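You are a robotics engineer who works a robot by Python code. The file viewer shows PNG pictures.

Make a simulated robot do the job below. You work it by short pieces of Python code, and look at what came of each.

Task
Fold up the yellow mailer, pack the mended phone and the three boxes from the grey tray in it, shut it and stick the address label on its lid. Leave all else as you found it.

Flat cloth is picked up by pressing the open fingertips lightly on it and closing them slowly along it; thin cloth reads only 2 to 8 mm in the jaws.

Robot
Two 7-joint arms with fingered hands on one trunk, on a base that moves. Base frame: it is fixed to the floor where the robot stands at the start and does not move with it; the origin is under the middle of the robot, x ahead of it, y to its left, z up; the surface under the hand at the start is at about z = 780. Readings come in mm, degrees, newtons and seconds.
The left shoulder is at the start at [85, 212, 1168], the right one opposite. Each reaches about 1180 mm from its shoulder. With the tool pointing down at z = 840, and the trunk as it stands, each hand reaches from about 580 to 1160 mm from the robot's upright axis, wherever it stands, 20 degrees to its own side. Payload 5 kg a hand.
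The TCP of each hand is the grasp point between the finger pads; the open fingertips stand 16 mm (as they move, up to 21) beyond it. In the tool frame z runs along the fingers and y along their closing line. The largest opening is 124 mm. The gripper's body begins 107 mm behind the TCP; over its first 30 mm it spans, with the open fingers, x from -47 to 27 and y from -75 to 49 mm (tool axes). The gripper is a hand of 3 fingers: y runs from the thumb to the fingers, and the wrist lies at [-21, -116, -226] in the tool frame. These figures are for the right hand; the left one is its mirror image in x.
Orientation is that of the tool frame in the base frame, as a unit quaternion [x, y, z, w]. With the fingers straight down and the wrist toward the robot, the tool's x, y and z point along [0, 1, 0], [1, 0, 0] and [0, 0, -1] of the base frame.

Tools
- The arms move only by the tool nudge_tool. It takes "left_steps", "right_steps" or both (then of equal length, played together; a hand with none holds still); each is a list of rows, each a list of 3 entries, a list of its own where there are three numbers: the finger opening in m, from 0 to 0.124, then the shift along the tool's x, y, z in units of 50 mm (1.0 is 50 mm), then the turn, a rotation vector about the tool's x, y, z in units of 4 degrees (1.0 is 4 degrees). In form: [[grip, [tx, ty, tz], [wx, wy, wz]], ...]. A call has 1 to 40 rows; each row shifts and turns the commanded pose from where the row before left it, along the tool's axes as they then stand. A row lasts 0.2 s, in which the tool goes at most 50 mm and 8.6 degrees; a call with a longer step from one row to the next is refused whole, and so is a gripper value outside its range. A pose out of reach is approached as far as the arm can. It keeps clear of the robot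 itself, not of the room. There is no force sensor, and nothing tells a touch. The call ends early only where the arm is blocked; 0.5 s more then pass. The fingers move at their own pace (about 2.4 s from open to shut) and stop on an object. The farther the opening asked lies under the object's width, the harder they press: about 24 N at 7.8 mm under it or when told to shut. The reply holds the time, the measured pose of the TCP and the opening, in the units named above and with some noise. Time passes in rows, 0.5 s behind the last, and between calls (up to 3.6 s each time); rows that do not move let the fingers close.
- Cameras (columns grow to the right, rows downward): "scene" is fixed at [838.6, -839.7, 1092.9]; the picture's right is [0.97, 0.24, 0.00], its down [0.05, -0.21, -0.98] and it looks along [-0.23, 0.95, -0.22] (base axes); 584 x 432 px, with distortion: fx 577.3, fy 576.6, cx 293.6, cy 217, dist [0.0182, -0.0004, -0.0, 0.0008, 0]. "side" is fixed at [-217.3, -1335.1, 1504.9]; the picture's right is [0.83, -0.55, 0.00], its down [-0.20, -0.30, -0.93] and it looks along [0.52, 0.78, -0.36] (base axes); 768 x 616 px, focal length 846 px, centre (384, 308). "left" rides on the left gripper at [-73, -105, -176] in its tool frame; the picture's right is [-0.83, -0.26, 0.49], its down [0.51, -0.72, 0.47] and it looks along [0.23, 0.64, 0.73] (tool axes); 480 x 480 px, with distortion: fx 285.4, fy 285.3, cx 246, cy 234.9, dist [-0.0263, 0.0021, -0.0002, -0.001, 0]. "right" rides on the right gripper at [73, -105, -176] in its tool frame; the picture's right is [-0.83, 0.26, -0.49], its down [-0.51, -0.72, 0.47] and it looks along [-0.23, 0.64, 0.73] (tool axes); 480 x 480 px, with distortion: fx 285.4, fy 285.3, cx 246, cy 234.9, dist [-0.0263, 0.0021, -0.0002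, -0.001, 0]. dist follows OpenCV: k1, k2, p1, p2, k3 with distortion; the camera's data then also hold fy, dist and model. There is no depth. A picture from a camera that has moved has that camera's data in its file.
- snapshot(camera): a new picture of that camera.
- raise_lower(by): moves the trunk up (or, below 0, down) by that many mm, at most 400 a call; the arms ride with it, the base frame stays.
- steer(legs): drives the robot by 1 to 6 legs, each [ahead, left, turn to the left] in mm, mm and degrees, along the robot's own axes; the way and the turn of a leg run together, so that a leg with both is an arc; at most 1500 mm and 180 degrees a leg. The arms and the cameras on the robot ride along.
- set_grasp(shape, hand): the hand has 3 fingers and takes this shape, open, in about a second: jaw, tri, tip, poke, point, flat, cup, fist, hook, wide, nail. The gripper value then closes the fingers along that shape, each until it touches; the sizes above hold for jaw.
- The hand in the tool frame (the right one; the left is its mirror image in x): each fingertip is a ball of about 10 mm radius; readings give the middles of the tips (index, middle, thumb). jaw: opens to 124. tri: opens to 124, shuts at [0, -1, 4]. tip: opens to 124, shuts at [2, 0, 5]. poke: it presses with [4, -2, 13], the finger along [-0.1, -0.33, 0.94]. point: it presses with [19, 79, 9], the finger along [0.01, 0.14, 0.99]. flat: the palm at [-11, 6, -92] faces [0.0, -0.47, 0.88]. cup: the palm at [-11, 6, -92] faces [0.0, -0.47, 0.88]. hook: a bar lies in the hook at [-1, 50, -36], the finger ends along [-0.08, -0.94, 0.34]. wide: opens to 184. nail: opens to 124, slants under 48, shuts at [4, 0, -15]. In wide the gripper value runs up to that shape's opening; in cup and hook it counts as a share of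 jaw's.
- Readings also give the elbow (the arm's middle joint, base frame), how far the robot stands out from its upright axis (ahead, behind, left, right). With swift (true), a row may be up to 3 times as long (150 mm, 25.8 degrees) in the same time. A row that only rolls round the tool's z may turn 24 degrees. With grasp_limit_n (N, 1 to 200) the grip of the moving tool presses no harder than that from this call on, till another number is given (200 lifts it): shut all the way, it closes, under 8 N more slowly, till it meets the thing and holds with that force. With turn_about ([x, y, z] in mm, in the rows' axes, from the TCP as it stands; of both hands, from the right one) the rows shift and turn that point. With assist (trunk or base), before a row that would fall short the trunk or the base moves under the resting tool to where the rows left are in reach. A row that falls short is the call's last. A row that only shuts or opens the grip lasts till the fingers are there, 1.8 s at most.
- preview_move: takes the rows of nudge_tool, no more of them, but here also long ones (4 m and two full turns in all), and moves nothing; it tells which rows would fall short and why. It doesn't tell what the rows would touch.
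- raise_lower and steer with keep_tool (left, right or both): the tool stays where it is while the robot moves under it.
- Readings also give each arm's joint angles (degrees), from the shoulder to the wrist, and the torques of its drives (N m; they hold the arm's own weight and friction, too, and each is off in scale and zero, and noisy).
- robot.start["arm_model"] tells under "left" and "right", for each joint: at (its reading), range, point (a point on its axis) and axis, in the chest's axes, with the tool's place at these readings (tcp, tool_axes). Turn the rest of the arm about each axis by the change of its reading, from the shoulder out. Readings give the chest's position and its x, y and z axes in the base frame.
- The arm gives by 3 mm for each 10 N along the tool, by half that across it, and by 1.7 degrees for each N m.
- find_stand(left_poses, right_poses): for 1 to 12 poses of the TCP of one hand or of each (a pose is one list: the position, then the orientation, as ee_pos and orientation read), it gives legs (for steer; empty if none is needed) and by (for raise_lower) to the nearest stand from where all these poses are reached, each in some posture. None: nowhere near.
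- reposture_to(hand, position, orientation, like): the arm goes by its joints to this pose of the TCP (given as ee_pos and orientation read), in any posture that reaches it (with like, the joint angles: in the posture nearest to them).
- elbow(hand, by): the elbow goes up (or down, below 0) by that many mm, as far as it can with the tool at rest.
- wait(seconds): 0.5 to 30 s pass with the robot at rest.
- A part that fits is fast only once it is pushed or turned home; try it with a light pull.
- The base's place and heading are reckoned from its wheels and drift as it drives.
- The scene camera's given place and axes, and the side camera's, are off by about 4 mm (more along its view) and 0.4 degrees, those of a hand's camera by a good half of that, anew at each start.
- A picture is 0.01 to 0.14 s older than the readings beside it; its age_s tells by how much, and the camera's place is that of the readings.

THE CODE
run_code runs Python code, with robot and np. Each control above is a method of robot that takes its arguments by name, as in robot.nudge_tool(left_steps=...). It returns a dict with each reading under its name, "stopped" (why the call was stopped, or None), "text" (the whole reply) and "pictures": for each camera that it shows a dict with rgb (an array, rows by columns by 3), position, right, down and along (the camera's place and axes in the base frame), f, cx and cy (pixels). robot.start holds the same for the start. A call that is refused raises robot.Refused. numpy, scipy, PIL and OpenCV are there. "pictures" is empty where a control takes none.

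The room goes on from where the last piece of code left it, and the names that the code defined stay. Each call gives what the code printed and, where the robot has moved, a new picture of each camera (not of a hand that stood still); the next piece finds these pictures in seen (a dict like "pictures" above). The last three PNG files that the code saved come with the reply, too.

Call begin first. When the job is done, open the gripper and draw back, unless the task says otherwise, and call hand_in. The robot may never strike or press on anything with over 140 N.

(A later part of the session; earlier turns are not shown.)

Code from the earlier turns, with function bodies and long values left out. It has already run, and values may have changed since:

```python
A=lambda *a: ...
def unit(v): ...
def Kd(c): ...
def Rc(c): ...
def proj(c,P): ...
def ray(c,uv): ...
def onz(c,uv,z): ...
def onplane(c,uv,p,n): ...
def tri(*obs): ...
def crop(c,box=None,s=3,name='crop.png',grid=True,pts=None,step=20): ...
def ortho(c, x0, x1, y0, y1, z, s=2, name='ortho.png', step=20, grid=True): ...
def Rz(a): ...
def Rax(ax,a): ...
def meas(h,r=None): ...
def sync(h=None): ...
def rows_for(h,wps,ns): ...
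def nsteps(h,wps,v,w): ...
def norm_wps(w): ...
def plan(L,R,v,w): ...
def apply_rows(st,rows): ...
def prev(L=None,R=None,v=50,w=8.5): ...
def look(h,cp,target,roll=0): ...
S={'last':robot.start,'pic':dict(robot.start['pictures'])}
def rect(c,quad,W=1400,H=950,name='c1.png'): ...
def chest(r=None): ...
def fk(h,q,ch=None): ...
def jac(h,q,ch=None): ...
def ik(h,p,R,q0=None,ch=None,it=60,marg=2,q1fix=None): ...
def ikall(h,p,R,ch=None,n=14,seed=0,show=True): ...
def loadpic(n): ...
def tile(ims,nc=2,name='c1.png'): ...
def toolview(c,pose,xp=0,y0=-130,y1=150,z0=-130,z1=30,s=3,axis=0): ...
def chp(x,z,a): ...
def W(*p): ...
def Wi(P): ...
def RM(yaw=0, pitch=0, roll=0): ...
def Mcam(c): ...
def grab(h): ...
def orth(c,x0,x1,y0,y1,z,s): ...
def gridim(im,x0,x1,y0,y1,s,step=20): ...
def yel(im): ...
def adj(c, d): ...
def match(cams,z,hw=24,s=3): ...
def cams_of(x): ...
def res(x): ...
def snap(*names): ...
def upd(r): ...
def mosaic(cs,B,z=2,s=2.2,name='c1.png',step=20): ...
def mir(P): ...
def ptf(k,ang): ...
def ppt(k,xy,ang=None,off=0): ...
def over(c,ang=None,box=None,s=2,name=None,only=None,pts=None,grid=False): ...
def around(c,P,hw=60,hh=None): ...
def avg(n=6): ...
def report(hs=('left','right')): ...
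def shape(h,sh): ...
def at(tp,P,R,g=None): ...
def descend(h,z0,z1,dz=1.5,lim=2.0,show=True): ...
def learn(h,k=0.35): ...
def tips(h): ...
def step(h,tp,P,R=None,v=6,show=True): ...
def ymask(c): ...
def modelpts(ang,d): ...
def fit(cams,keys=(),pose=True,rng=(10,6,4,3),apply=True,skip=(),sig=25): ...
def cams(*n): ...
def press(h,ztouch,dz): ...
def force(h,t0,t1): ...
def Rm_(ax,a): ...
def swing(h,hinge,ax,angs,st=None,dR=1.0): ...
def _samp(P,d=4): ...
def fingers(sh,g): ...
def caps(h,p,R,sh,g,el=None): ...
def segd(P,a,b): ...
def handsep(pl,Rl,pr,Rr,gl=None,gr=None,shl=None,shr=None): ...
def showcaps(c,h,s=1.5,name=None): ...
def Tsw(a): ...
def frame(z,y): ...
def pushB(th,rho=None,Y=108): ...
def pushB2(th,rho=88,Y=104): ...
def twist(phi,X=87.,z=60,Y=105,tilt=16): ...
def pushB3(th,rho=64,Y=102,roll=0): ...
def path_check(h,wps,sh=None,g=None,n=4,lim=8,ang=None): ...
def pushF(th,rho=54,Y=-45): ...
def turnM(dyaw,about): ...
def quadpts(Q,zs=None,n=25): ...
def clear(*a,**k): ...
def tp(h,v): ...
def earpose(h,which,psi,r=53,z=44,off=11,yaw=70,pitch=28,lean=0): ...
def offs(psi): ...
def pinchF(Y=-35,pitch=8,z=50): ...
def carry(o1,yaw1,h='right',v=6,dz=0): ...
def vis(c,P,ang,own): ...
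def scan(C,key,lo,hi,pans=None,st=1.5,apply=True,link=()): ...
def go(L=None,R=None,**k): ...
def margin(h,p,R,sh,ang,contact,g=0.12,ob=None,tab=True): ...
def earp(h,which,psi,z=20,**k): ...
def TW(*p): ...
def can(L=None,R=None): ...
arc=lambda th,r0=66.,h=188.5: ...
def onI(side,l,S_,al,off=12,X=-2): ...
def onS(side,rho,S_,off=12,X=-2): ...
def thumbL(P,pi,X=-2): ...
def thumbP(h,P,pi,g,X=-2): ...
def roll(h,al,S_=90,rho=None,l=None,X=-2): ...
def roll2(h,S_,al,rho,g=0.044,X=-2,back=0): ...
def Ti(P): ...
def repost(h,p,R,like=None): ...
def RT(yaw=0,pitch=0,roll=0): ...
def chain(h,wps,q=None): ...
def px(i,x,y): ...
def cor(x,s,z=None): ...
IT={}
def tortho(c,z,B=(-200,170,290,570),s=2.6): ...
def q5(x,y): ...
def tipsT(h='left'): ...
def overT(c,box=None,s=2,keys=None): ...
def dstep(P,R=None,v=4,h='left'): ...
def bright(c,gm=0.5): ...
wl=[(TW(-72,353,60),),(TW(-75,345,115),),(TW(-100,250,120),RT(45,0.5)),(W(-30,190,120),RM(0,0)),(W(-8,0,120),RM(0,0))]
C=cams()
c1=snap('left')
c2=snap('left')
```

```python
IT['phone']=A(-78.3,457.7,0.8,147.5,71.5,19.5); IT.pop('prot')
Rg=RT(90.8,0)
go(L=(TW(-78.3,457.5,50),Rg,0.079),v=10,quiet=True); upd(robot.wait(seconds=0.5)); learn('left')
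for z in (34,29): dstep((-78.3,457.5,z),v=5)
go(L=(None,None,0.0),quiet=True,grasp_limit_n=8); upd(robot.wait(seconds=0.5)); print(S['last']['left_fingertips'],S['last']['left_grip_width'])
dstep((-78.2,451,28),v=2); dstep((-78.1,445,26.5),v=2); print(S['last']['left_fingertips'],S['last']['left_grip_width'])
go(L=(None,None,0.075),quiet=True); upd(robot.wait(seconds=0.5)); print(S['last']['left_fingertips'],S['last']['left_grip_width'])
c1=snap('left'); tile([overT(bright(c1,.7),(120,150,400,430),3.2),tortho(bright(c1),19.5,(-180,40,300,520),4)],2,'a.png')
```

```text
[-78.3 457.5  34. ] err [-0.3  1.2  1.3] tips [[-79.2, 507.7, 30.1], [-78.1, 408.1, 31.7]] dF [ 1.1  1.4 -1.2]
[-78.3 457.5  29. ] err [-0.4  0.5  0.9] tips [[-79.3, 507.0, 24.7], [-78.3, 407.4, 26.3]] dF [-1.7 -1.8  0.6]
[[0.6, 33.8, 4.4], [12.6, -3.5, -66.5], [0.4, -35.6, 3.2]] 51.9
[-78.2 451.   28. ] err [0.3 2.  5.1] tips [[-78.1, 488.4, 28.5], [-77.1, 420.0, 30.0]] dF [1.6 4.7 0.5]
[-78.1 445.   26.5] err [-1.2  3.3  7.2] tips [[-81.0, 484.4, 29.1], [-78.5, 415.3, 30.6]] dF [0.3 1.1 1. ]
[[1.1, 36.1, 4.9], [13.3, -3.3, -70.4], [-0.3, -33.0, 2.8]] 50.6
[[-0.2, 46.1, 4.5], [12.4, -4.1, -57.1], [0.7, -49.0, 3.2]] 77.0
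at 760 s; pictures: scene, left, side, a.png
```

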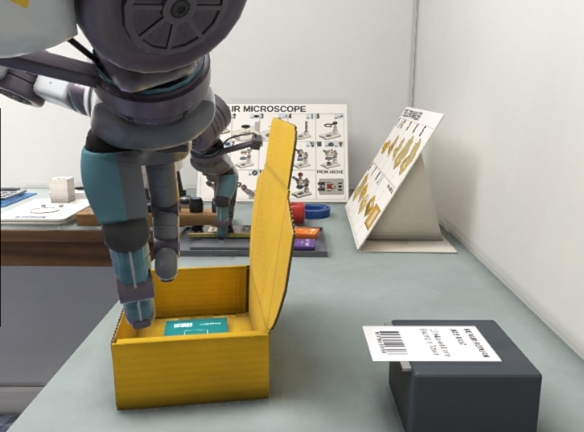

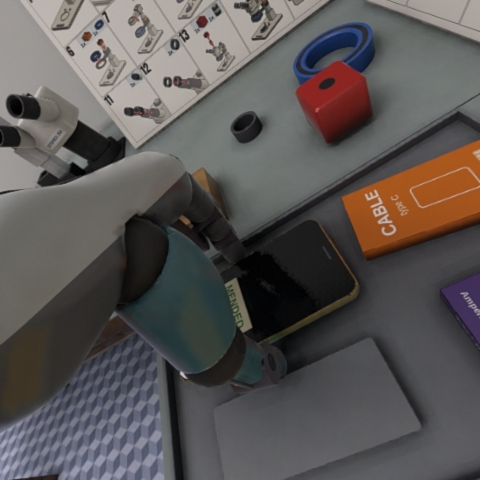

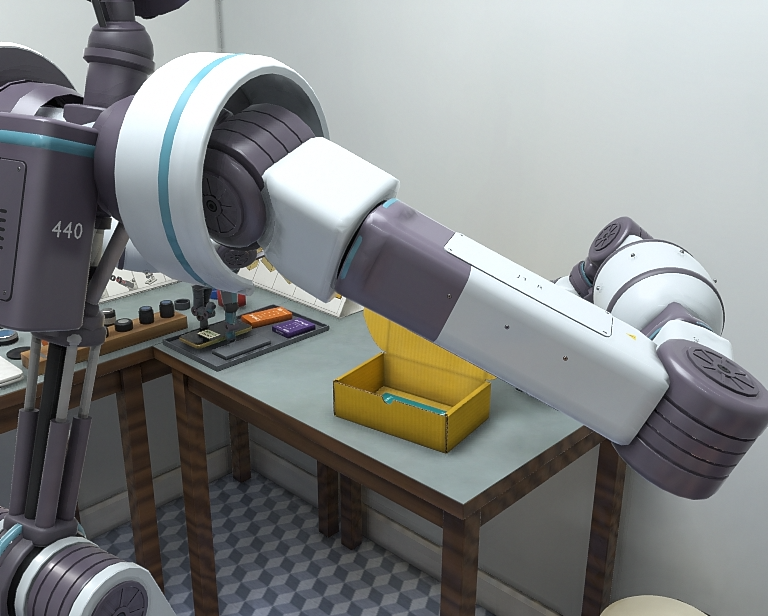

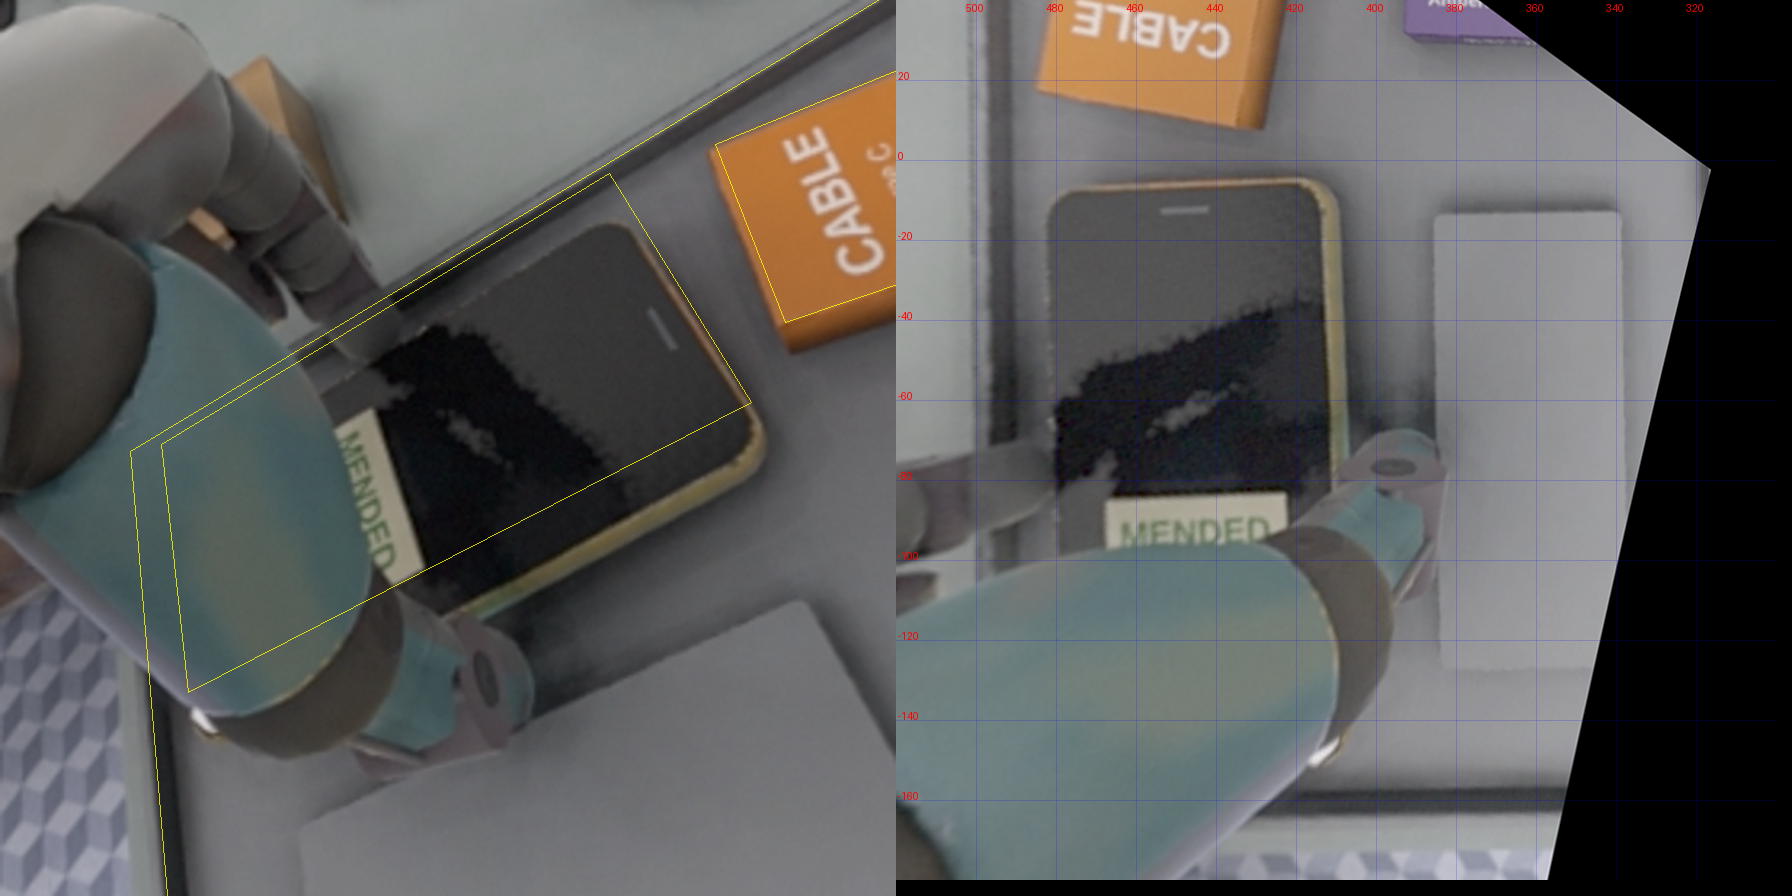

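```python
Rg=RT(91.8,-0.5)
dstep((-78.2,445.5,23.5),Rg,v=2); dstep((-78.2,445.5,20.3),v=2)
go(L=(None,None,0.0),quiet=True,grasp_limit_n=20); upd(robot.wait(seconds=1)); print(S['last']['left_fingertips'],S['last']['left_grip_width']); report(['left'])
dstep((-78.2,445.5,29),v=1.5); print(S['last']['left_fingertips'],S['last']['left_grip_width'])
upd(robot.wait(seconds=1.5)); print(S['last']['left_fingertips'],S['last']['left_grip_width'])
C=cams(); tile([overT(bright(C[1],.7),(120,150,400,430),3.2),crop(C[0],(170,200,270,270),9,None,False)],2,'a.png')
```

```text
[-78.2 445.5  23.5] err [-1.  -0.6 -1.7] tips [[-80.5, 492.1, 16.1], [-78.3, 395.9, 18.9]] dF [ 0.6 -0.1 -2.6]
[-78.2 445.5  20.3] err [-1.5 -0.2  0.2] tips [[-81.6, 492.0, 14.1], [-78.0, 396.5, 17.2]] dF [-1.2 -0.6  3.6]
[[-0.1, 42.7, 4.4], [12.9, -2.9, -69.5], [-0.6, -42.9, 2.9]] 65.2
left p [ 58.6 537.5  20.8] err [-1.3 -0.1  0.5] rot [0.2 0.  0.1] g 65.2 tips [[65.0, 580.0, 16.0], [46.0, 537.0, 90.0], [53.0, 495.0, 18.0]] elb [-343.  665.  337.] q [ 65.  52. -67.  97.  31. -99. 119.]
[-78.2 445.5  29. ] err [-0.1 -1.4 -0.1] tips [[-79.7, 486.7, 24.2], [-76.2, 401.2, 26.3]] dF [ 1.9  1.4 -2.9]
[[-0.1, 42.7, 4.4], [12.9, -2.9, -69.5], [-0.6, -42.9, 2.9]] 65.2
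[[-0.1, 42.7, 4.4], [12.9, -2.9, -69.5], [-0.6, -42.9, 2.9]] 65.2
at 768 s; pictures: scene, left, side, a.png
```

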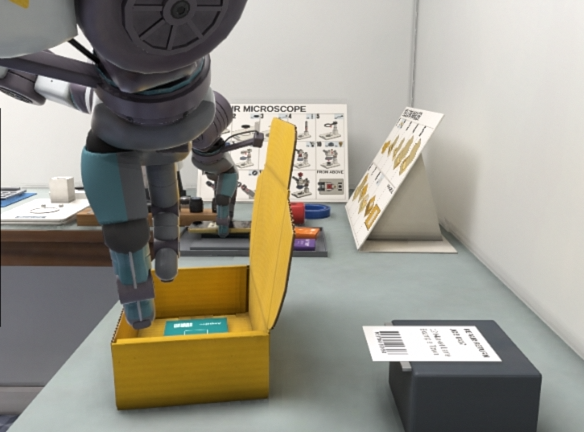

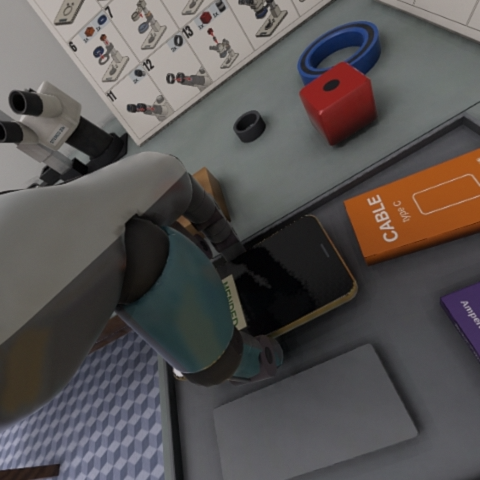

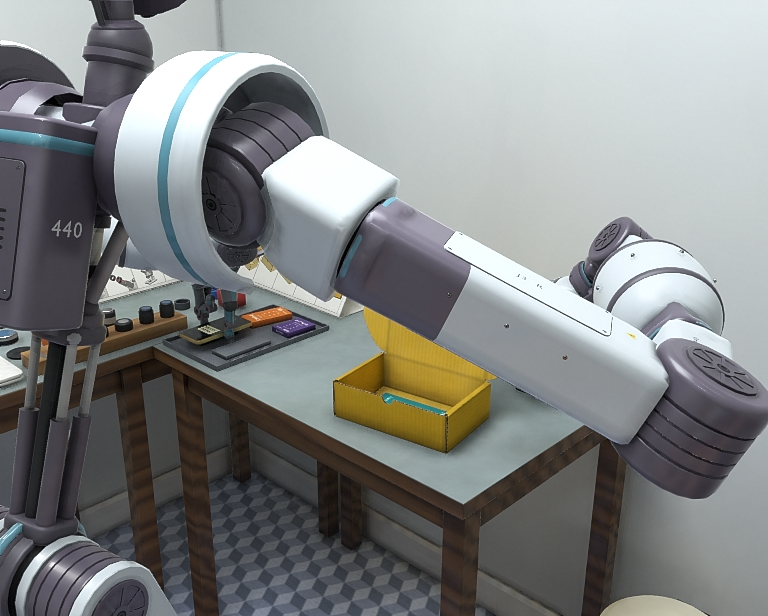

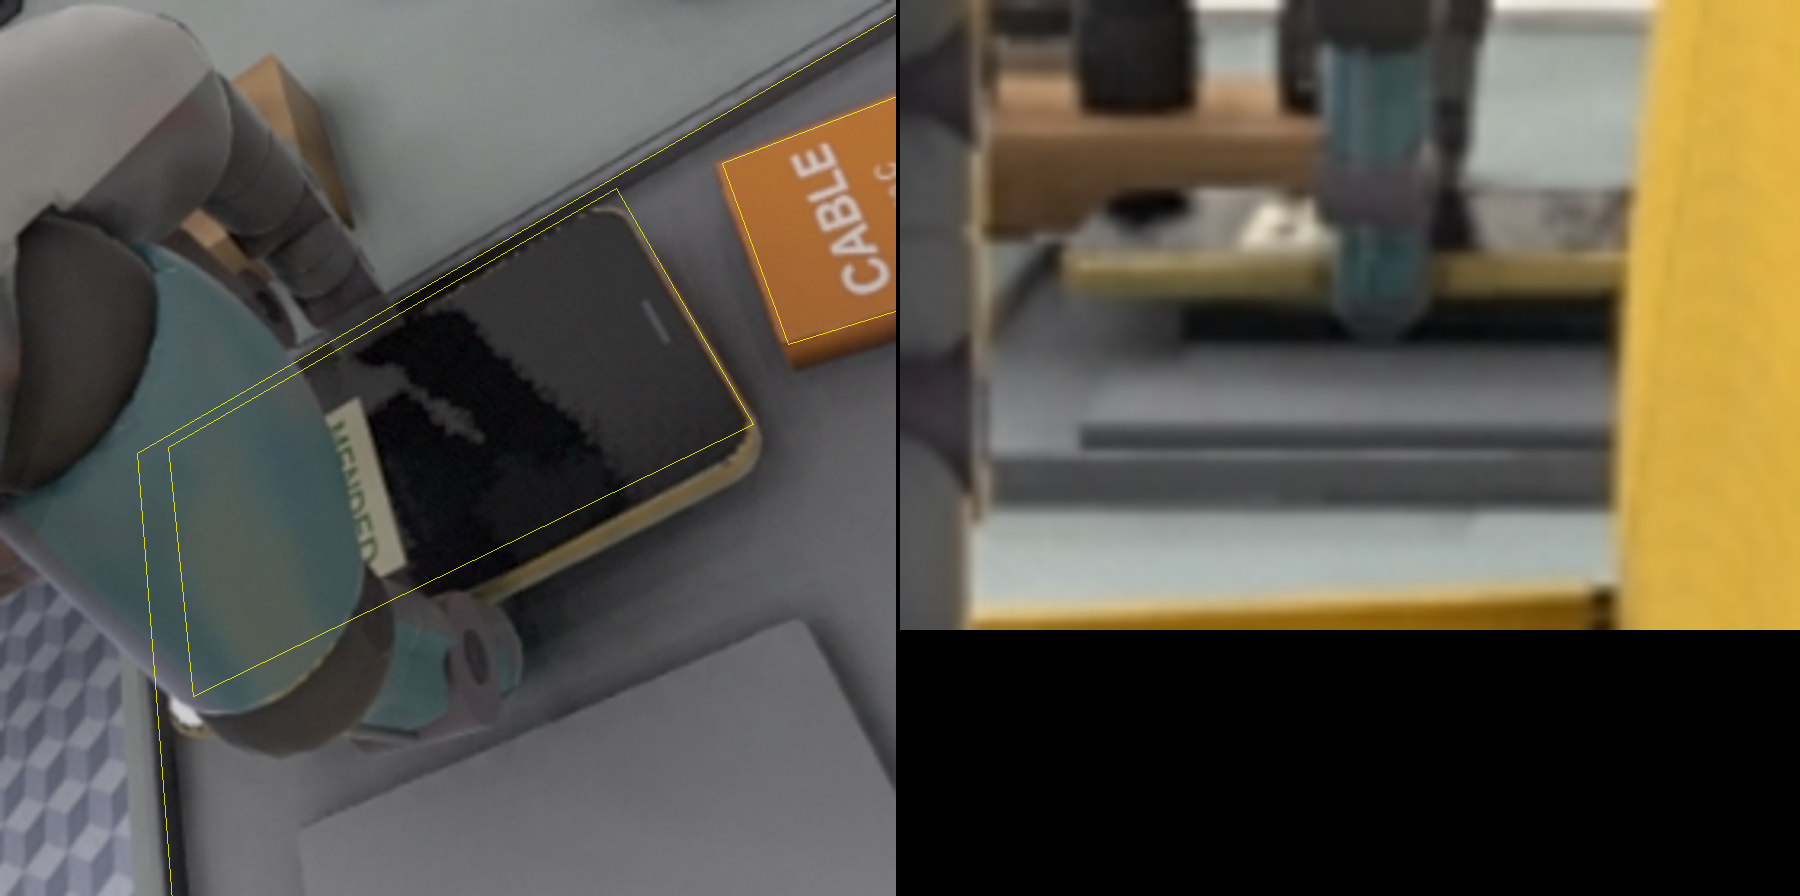

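```python
wl=[(TW(-78,440,55),),(TW(-85,330,60),RT(80,0)),(TW(-85,220,62),RT(35,0)),(W(-35,240,105),RM(0,0)),(W(-8,100,108),RM(0,0)),(W(0,0,105),RM(0,0))]
path_check('left',wl[1:],g=0.066); print(can(L=wl))
go(L=wl[0],v=5,quiet=True); go(L=wl[1:3],v=12,w=3.5); c1=snap('left'); print(S['last']['left_grip_width'])
tile([crop(c1,None,1.5,None,False),crop(snap('scene'),(100,150,350,350),3.5,None,False)],2,'a.png')
```

```text
left [ 53. 510.  37.] th2-tray:-5 ix2-tray:-6 
   left [ 46. 481.  44.] th2-tray:1 ix2-tray:1 
True
left p [ 11.5 317.   62.2] err [-0.8 -0.1  0.2] rot [ 0.2 -0.1  0.4] g 65.2 tips [[52.0, 335.0, 57.0], [4.0, 327.0, 133.0], [-26.0, 300.0, 59.0]] elb [-333.  663.  349.] q [ 69.  52. -79. 120.  22. -84.  92.]
65.2
at 774 s; pictures: scene, left, side, a.png
```

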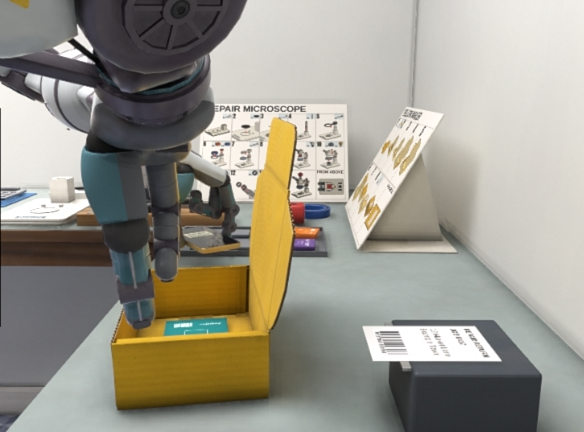

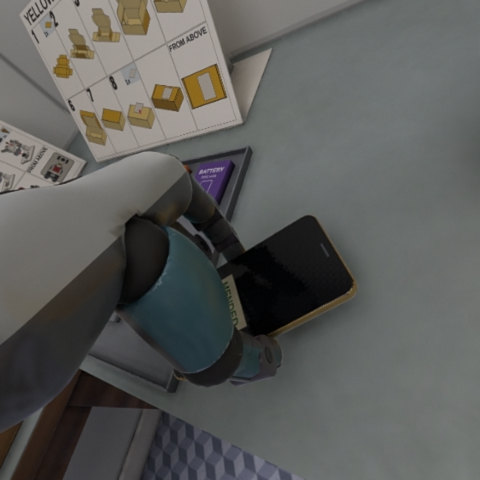

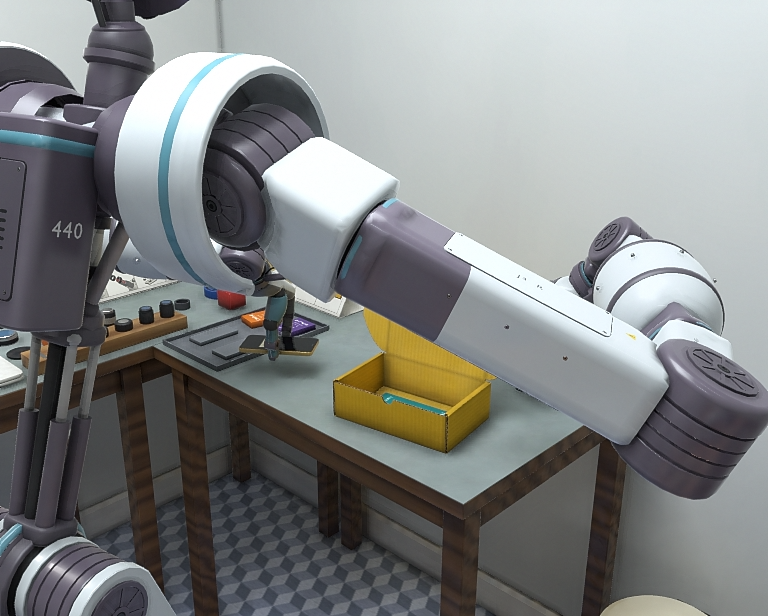

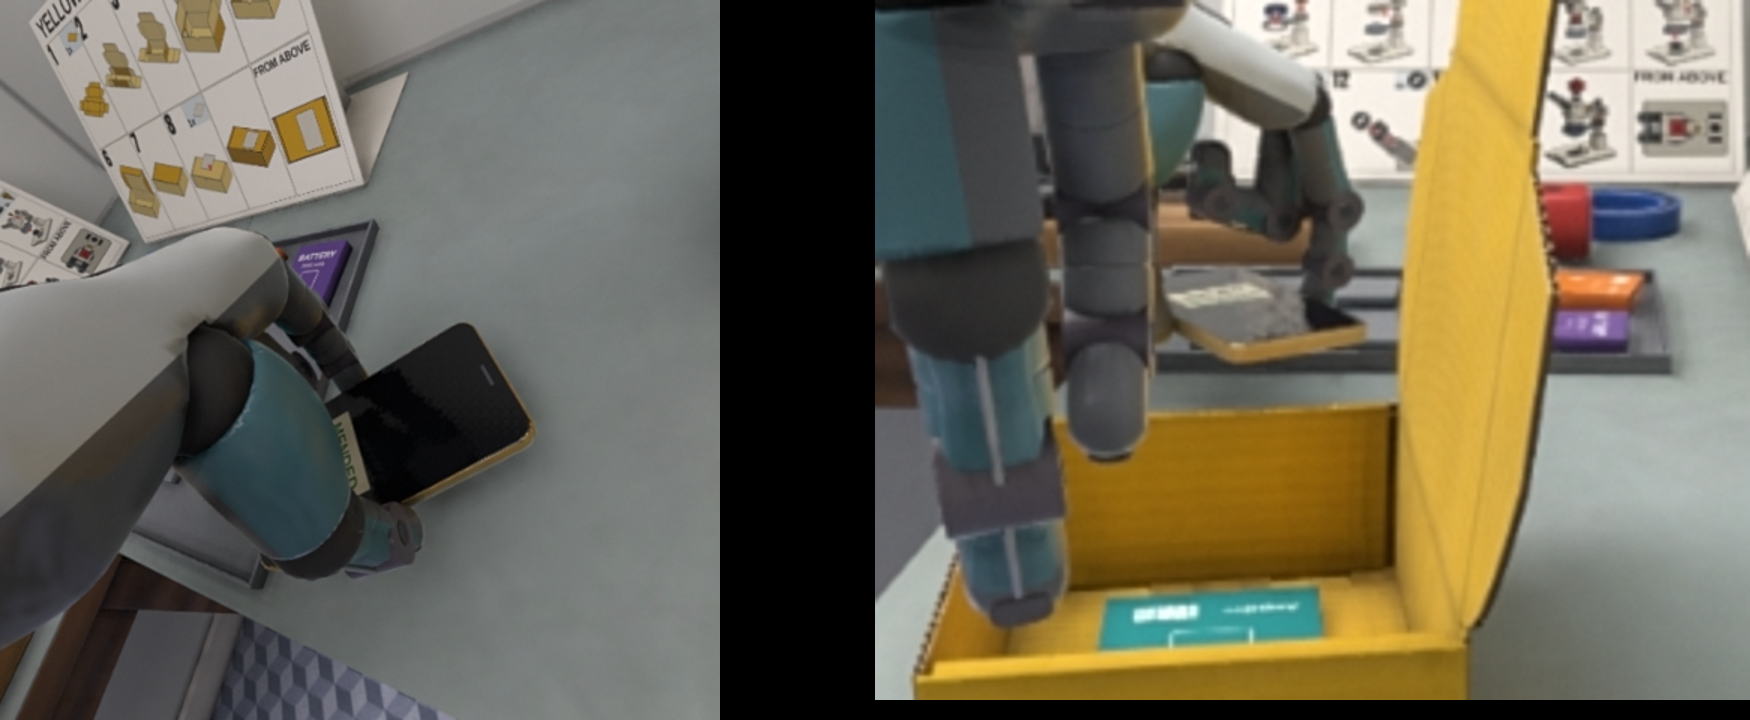

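```python
go(L=wl[3:],v=12,w=3.5); learn('left')
go(L=(W(1,0,40),),v=8,quiet=True)
for z in (28,25): go(L=(W(1,0,z),),v=3)
go(L=(None,None,0.08),quiet=True); upd(robot.wait(seconds=0.7)); print(S['last']['left_fingertips'])
go(L=[(W(1,0,50),)],v=5,quiet=True); go(L=[(W(-3,0,100),),(W(-25,60,130),)],v=15,quiet=True)
C=cams(); fit(C,['lid'],skip=('sL','IL','sR','IR'))
tile([over(C[1],s=1.5,only=['base']),mosaic([C[1]],(-100,100,-130,130),16,2.7,None)],2,'a.png')
```

```text
left p [  1.3  -0.1 105.9] err [ 1.3 -0.1  0.9] rot [ 0.2 -0.   0.2] g 64.6 tips [[46.0, -0.0, 101.0], [-1.0, 12.0, 177.0], [-40.0, 0.0, 103.0]] elb [-183.  456.  304.] q [ 75.  21. -84. 114.  23. -93.  83.]
left p [ 1.7 -0.4 27. ] err [ 0.7 -0.4 -1. ] rot [ 0.1 -0.   0.1] g 64.6 tips [[46.0, -1.0, 22.0], [-1.0, 12.0, 98.0], [-40.0, -0.0, 24.0]] elb [-202.  454.  270.] q [ 71.  21. -88. 109.  17. -86.  84.]
left p [ 2.5 -0.3 24.1] err [ 1.5 -0.3 -0.9] rot [ 0.1 -0.   0.1] g 64.6 tips [[47.0, -1.0, 19.0], [-0.0, 12.0, 95.0], [-39.0, -0.0, 21.0]] elb [-205.  455.  270.] q [ 71.  21. -88. 108.  17. -86.  84.]
[[-0.3, 50.0, 5.3], [12.4, -3.9, -56.2], [-0.9, -51.3, 2.8]]
fit d [-0.4  0.4  0.1] {'lid': (-6.4, 2)} n 479 inl 0.8
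at 791 s; pictures: scene, left, side, a.png
```

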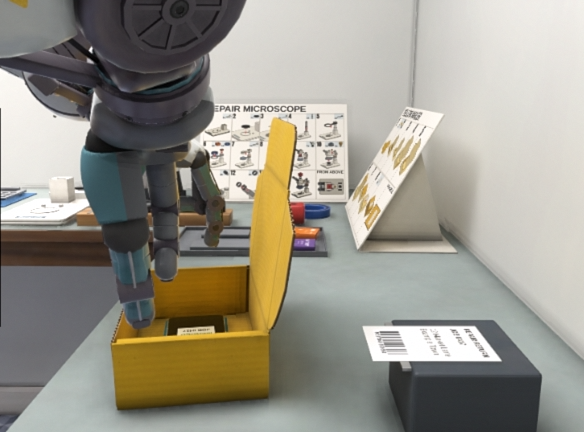

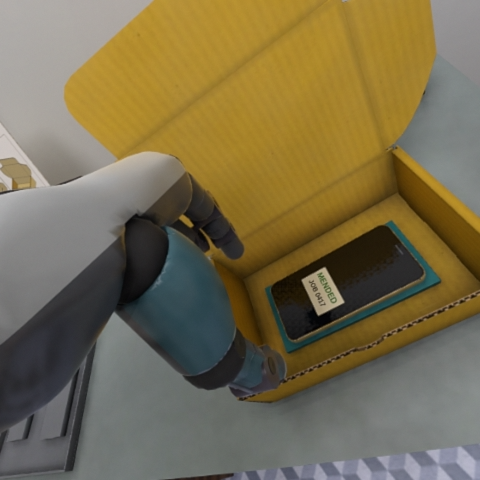

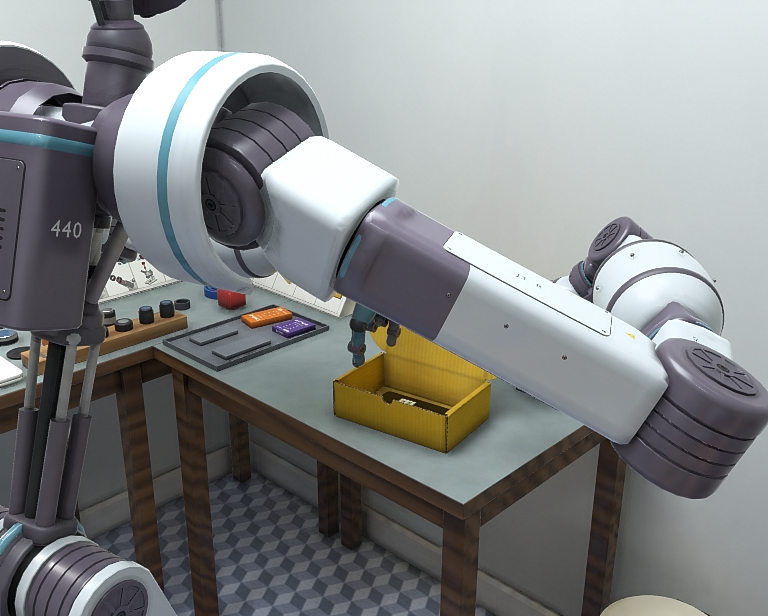

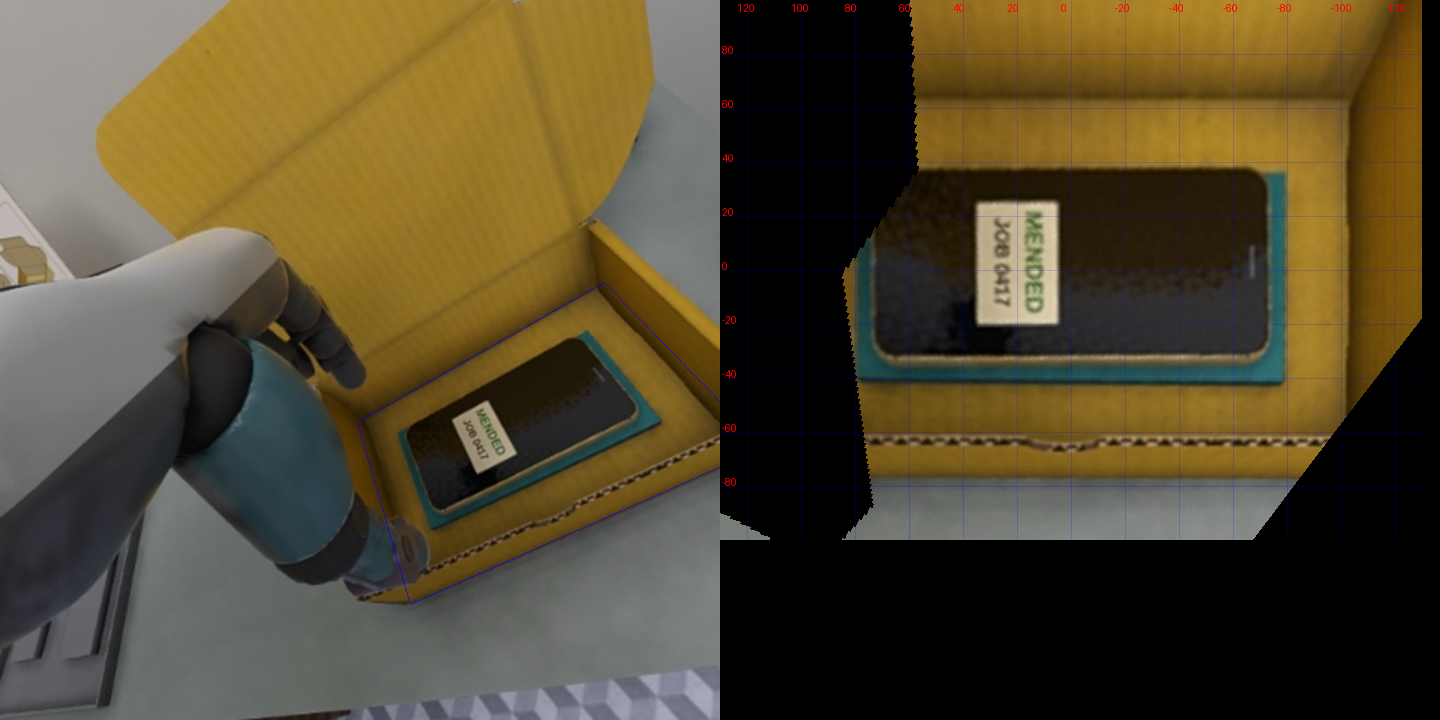

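```python
IT['phone0']=IT.pop('phone'); IT.pop('phone0')
Rg=RT(79.2,0)
wl=[(W(-35,190,125),RM(0,0)),(TW(-70,260,120),RT(45,0)),(TW(30,440,90),RT(79.2,0),0.066),(TW(65.4,451.6,55),Rg,0.066)]
chain('left',wl); print(can(L=wl)); path_check('left',wl[1:],lim=25)
go(L=wl[:3],v=30,w=6,quiet=True); learn('left'); c1=snap('left')
go(L=wl[3],v=15); c2=snap('left'); print(S['last']['left_fingertips'],tipsT())
tile([tortho(bright(c1,.7),18,(-20,150,300,520),4),overT(bright(c2,.7),s=1.8)],2,'a.png')
```

```text
tcpT [-109.   87.  125.] q [ 74.  46. -82. 129.  26. -83.  78.] 0 elb [  62.  243. 1135.] wristT [-227.   86.  351.]
 tcpT [-70. 260. 120.] q [ 73.  53. -75. 120.  29. -91.  94.] 0 elb [  13.  261. 1153.] wristT [-167.  193.  346.]
 tcpT [ 30. 440.  90.] q [ 75.  46. -70.  88.  32. -94. 103.] 0 elb [  70.  245. 1145.] wristT [-12. 330. 316.]
 tcpT [ 65. 452.  55.] q [ 75.  41. -71.  78.  31. -89. 101.] 0 elb [ 103.  228. 1132.] wristT [ 23. 342. 281.]
True
   left [194. 516.  64.] th2-tray:20 ix2-tray:20 
   left [203. 517.  55.] th2-tray:11 ix2-tray:12 
left p [202.6 516.7  55.3] err [-0.7 -0.1  0.3] rot [ 0.2  0.2 -0.1] g 64.6 tips [[218.0, 555.0, 51.0], [189.0, 518.0, 111.0], [187.0, 476.0, 52.0]] elb [-253.  604.  351.] q [ 76.  41. -71.  78.  31. -89. 101.]
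[[-0.3, 41.6, 4.3], [13.1, -3.6, -55.5], [-0.1, -43.3, 3.5]] [[ 72.9 492.2  51.1]
 [ 51.4 450.2 110.8]
 [ 56.6 408.8  51.7]]
at 796 s; pictures: scene, left, side, a.png
```

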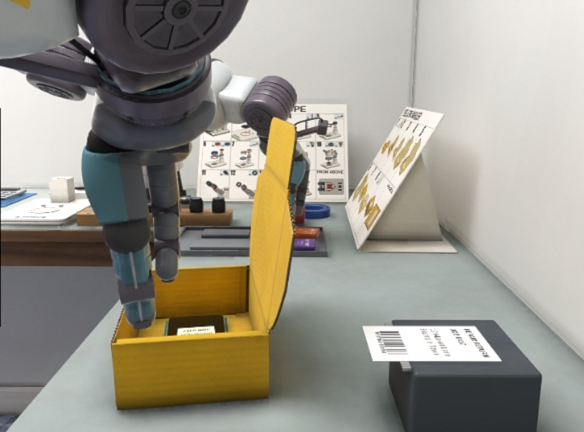

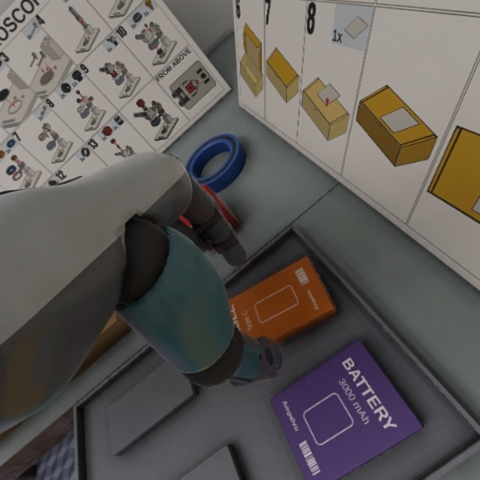

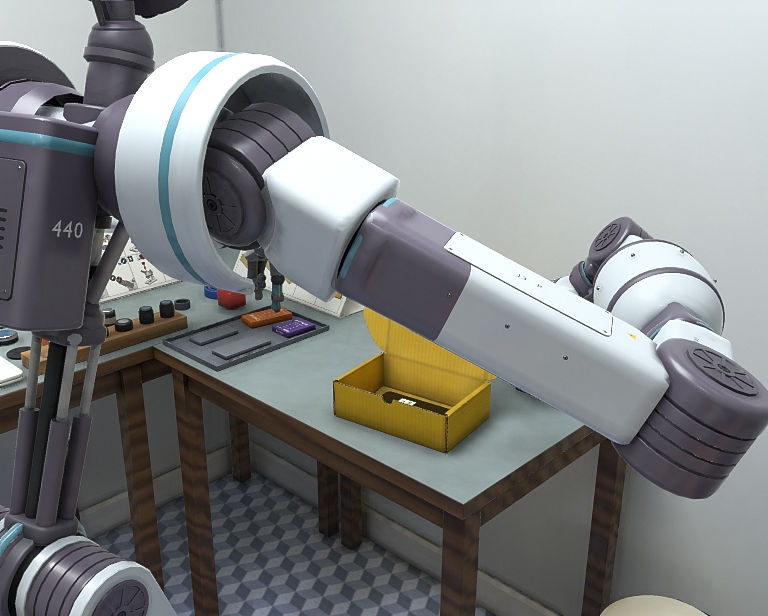

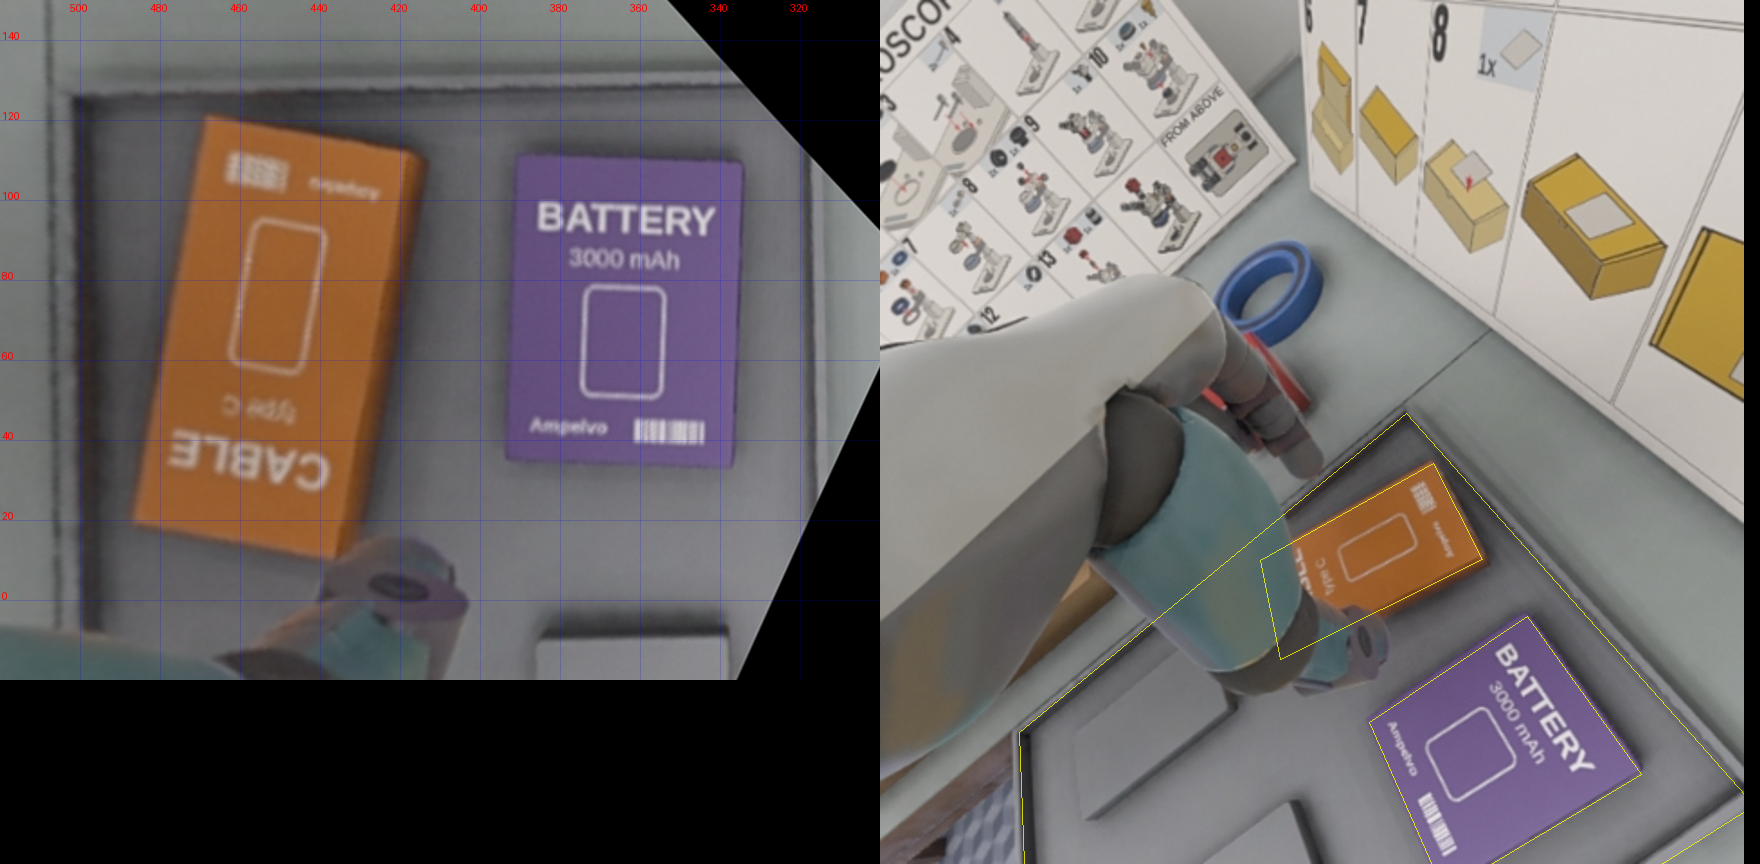

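```python
for z in (30,22,19.5): dstep((66,450.5,z),v=5)
go(L=(None,None,0.0),quiet=True,grasp_limit_n=12); upd(robot.wait(seconds=1)); print(S['last']['left_fingertips'],S['last']['left_grip_width']); report(['left'])
dstep((66,450.5,34),v=2.5); print(S['last']['left_fingertips'],S['last']['left_grip_width'])
upd(robot.wait(seconds=1)); print(S['last']['left_fingertips'],S['last']['left_grip_width'])
C=cams(); tile([overT(bright(C[1],.7),(120,150,400,430),3.2),crop(C[0],(250,190,350,270),9,None,False)],2,'a.png')
```

```text
[ 66.  450.5  30. ] err [ 0.1 -0.1 -0.4] tips [[74.2, 491.2, 25.4], [57.9, 407.8, 26.0]] dF [-1.2 -0.7  1.8]
[ 66.  450.5  22. ] err [-0.2  0.9  0. ] tips [[73.9, 492.2, 17.8], [57.6, 408.8, 18.4]] dF [ 2.1  1.4 -1.1]
[ 66.  450.5  19.5] err [-1.4 -0.3 -0.6] tips [[72.8, 491.0, 14.7], [56.5, 407.6, 15.3]] dF [-1.  -0.3 -0.6]
[[-1.0, 31.1, 4.9], [12.8, -2.4, -71.4], [0.1, -35.4, 4.2]] 45.9
left p [202.2 515.8  19.2] err [-1.5  0.2 -0.3] rot [ 0.3  0.  -0.1] g 45.9 tips [[215.0, 544.0, 14.0], [189.0, 518.0, 91.0], [189.0, 483.0, 15.0]] elb [-256.  595.  337.] q [ 73.  40. -71.  76.  29. -86. 102.]
[ 66.  450.5  34. ] err [-0.  -0.6  0.6] tips [[72.8, 480.2, 29.8], [59.1, 415.1, 30.3]] dF [-0.9 -0.3 -0.6]
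[[-1.0, 31.1, 4.9], [12.8, -2.4, -71.4], [0.1, -35.4, 4.2]] 45.9
[[-1.0, 31.1, 4.9], [12.8, -2.4, -71.4], [-1.4, -34.9, 4.2]] 45.1
at 804 s; pictures: scene, left, side, a.png
```

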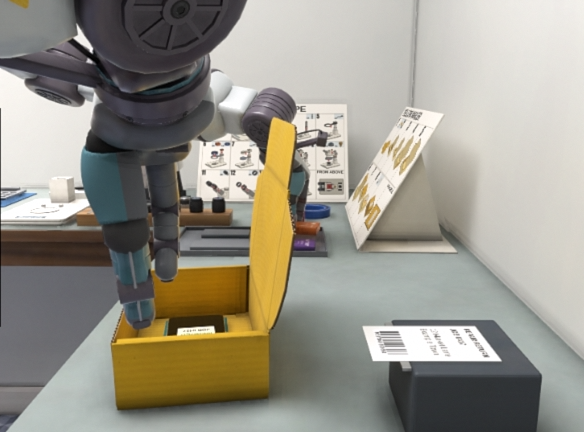

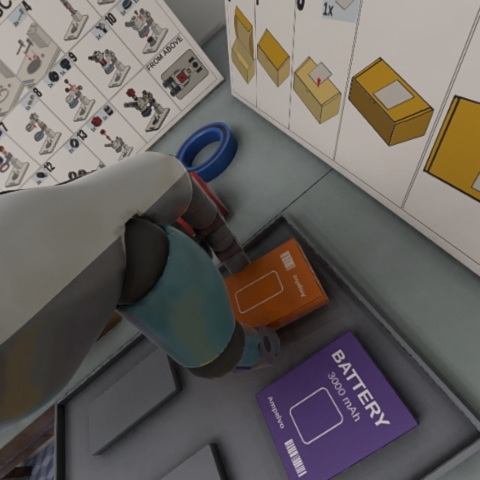

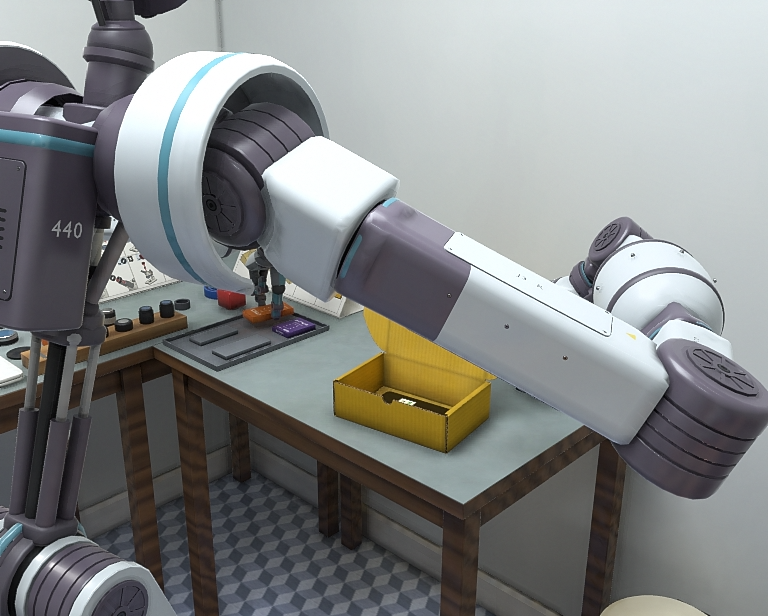

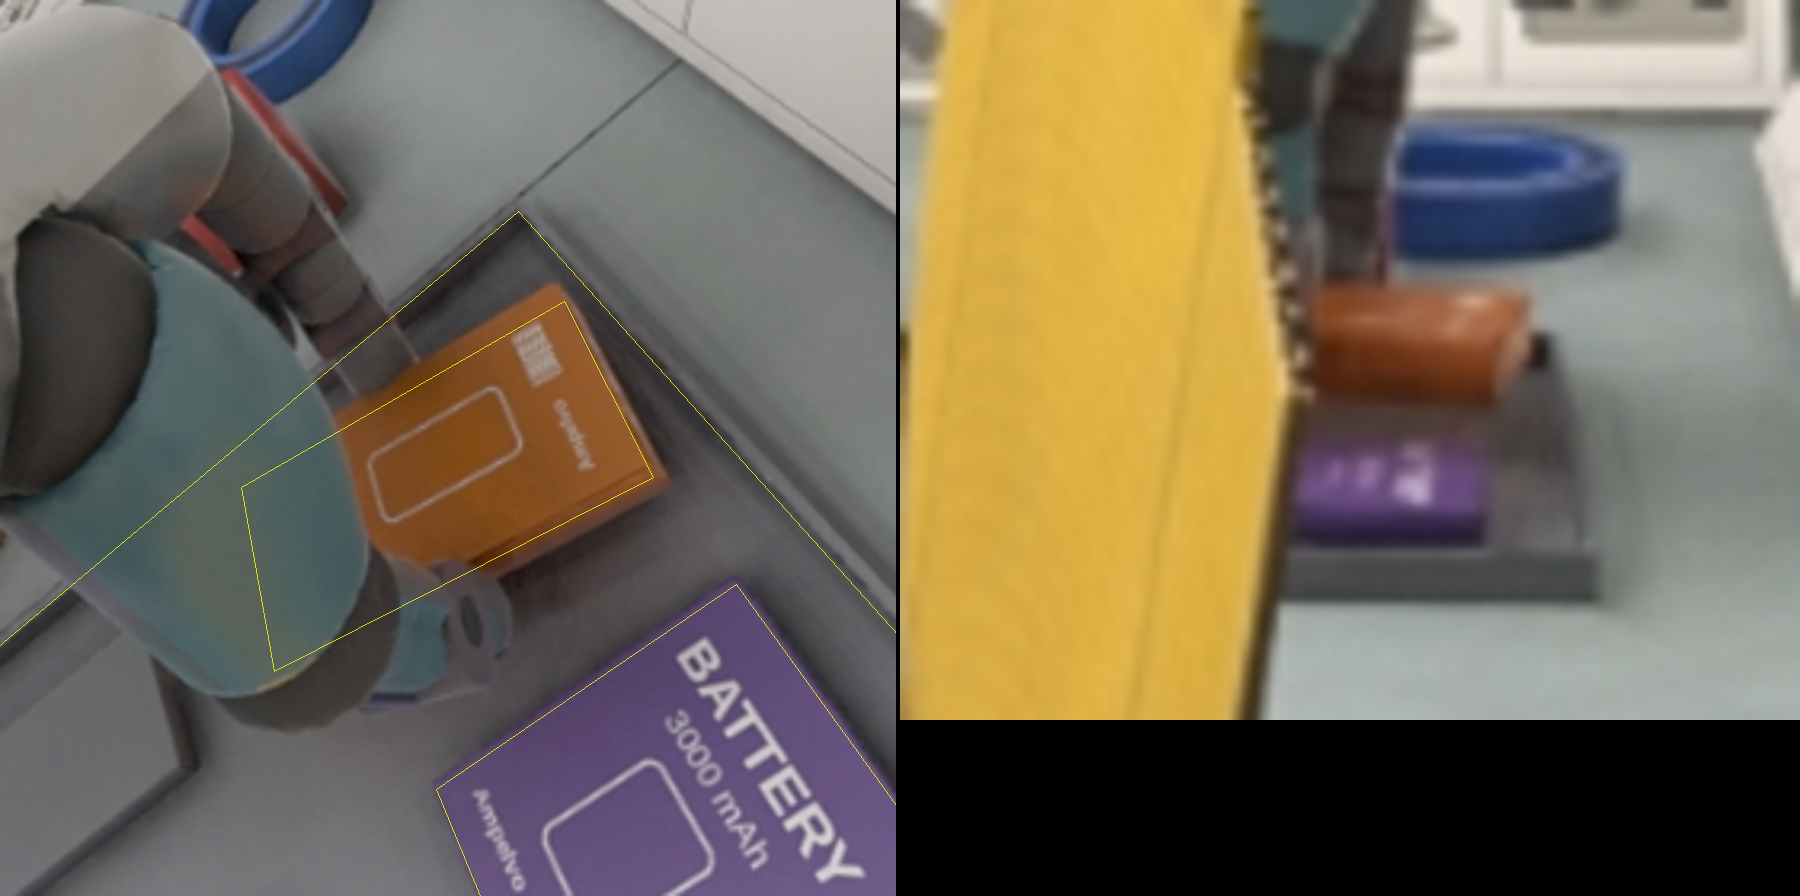

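```python
P=(4,-39)
wl=[(TW(66,450,65),),(TW(-10,330,75),RT(65,0)),(TW(-85,220,85),RT(30,0)),(W(-35,200,115),RM(0,0)),(W(-5,60,115),RM(0,0)),(W(*P,110),RM(0,0))]
path_check('left',wl[1:],g=0.046); print(can(L=wl+[(W(*P,35),)]), handsep(W(*P,110),RM(0,0),*S['right'][:2]),handsep(W(*P,35),RM(0,0),*S['right'][:2]))
go(L=wl[0],v=8,quiet=True); go(L=wl[1:],v=20,w=5); learn('left')
go(L=(W(*P,48),),v=10,quiet=True); go(L=(W(*P,35),),v=3)
go(L=(None,None,0.066),quiet=True); upd(robot.wait(seconds=0.7)); print(S['last']['left_fingertips'])
go(L=[(W(*P,60),)],v=6,quiet=True); go(L=[(W(0,-39,105),),(W(-25,60,130),)],v=15,quiet=True)
C=cams(); fit(C,['lid'],skip=('sL','IL','sR','IR'))
tile([over(C[1],s=1.5,only=['base']),mosaic([C[1]],(-100,100,-130,130),32,2.7,None)],2,'a.png')
```

```text
left [179. 490.  44.] th2-tray:1 ix2-tray:1 
True (57, 'cam', 'palm') (53, 'cam', 'ix0')
left p [  3.1 -36.8 110.4] err [-0.9  2.2  0.4] rot [-0.2 -0.1 -0. ] g 45.3 tips [[35.0, -38.0, 106.0], [1.0, -24.0, 182.0], [-30.0, -37.0, 106.0]] elb [-168.  420.  301.] q [ 76.  16. -84. 111.  23. -94.  83.]
left p [  3.1 -39.6  35. ] err [-0.9 -0.6  0. ] rot [-0.2 -0.2 -0. ] g 45.3 tips [[35.0, -41.0, 31.0], [0.0, -26.0, 106.0], [-32.0, -40.0, 30.0]] elb [-187.  421.  272.] q [ 72.  16. -88. 106.  18. -87.  85.]
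[[-0.8, 42.8, 4.9], [12.9, -5.0, -56.3], [-1.2, -45.2, 3.8]]
fit d [0.3 0.2 0. ] {'lid': (-6.3, 2)} n 518 inl 0.86
at 822 s; pictures: scene, left, side, a.png
```

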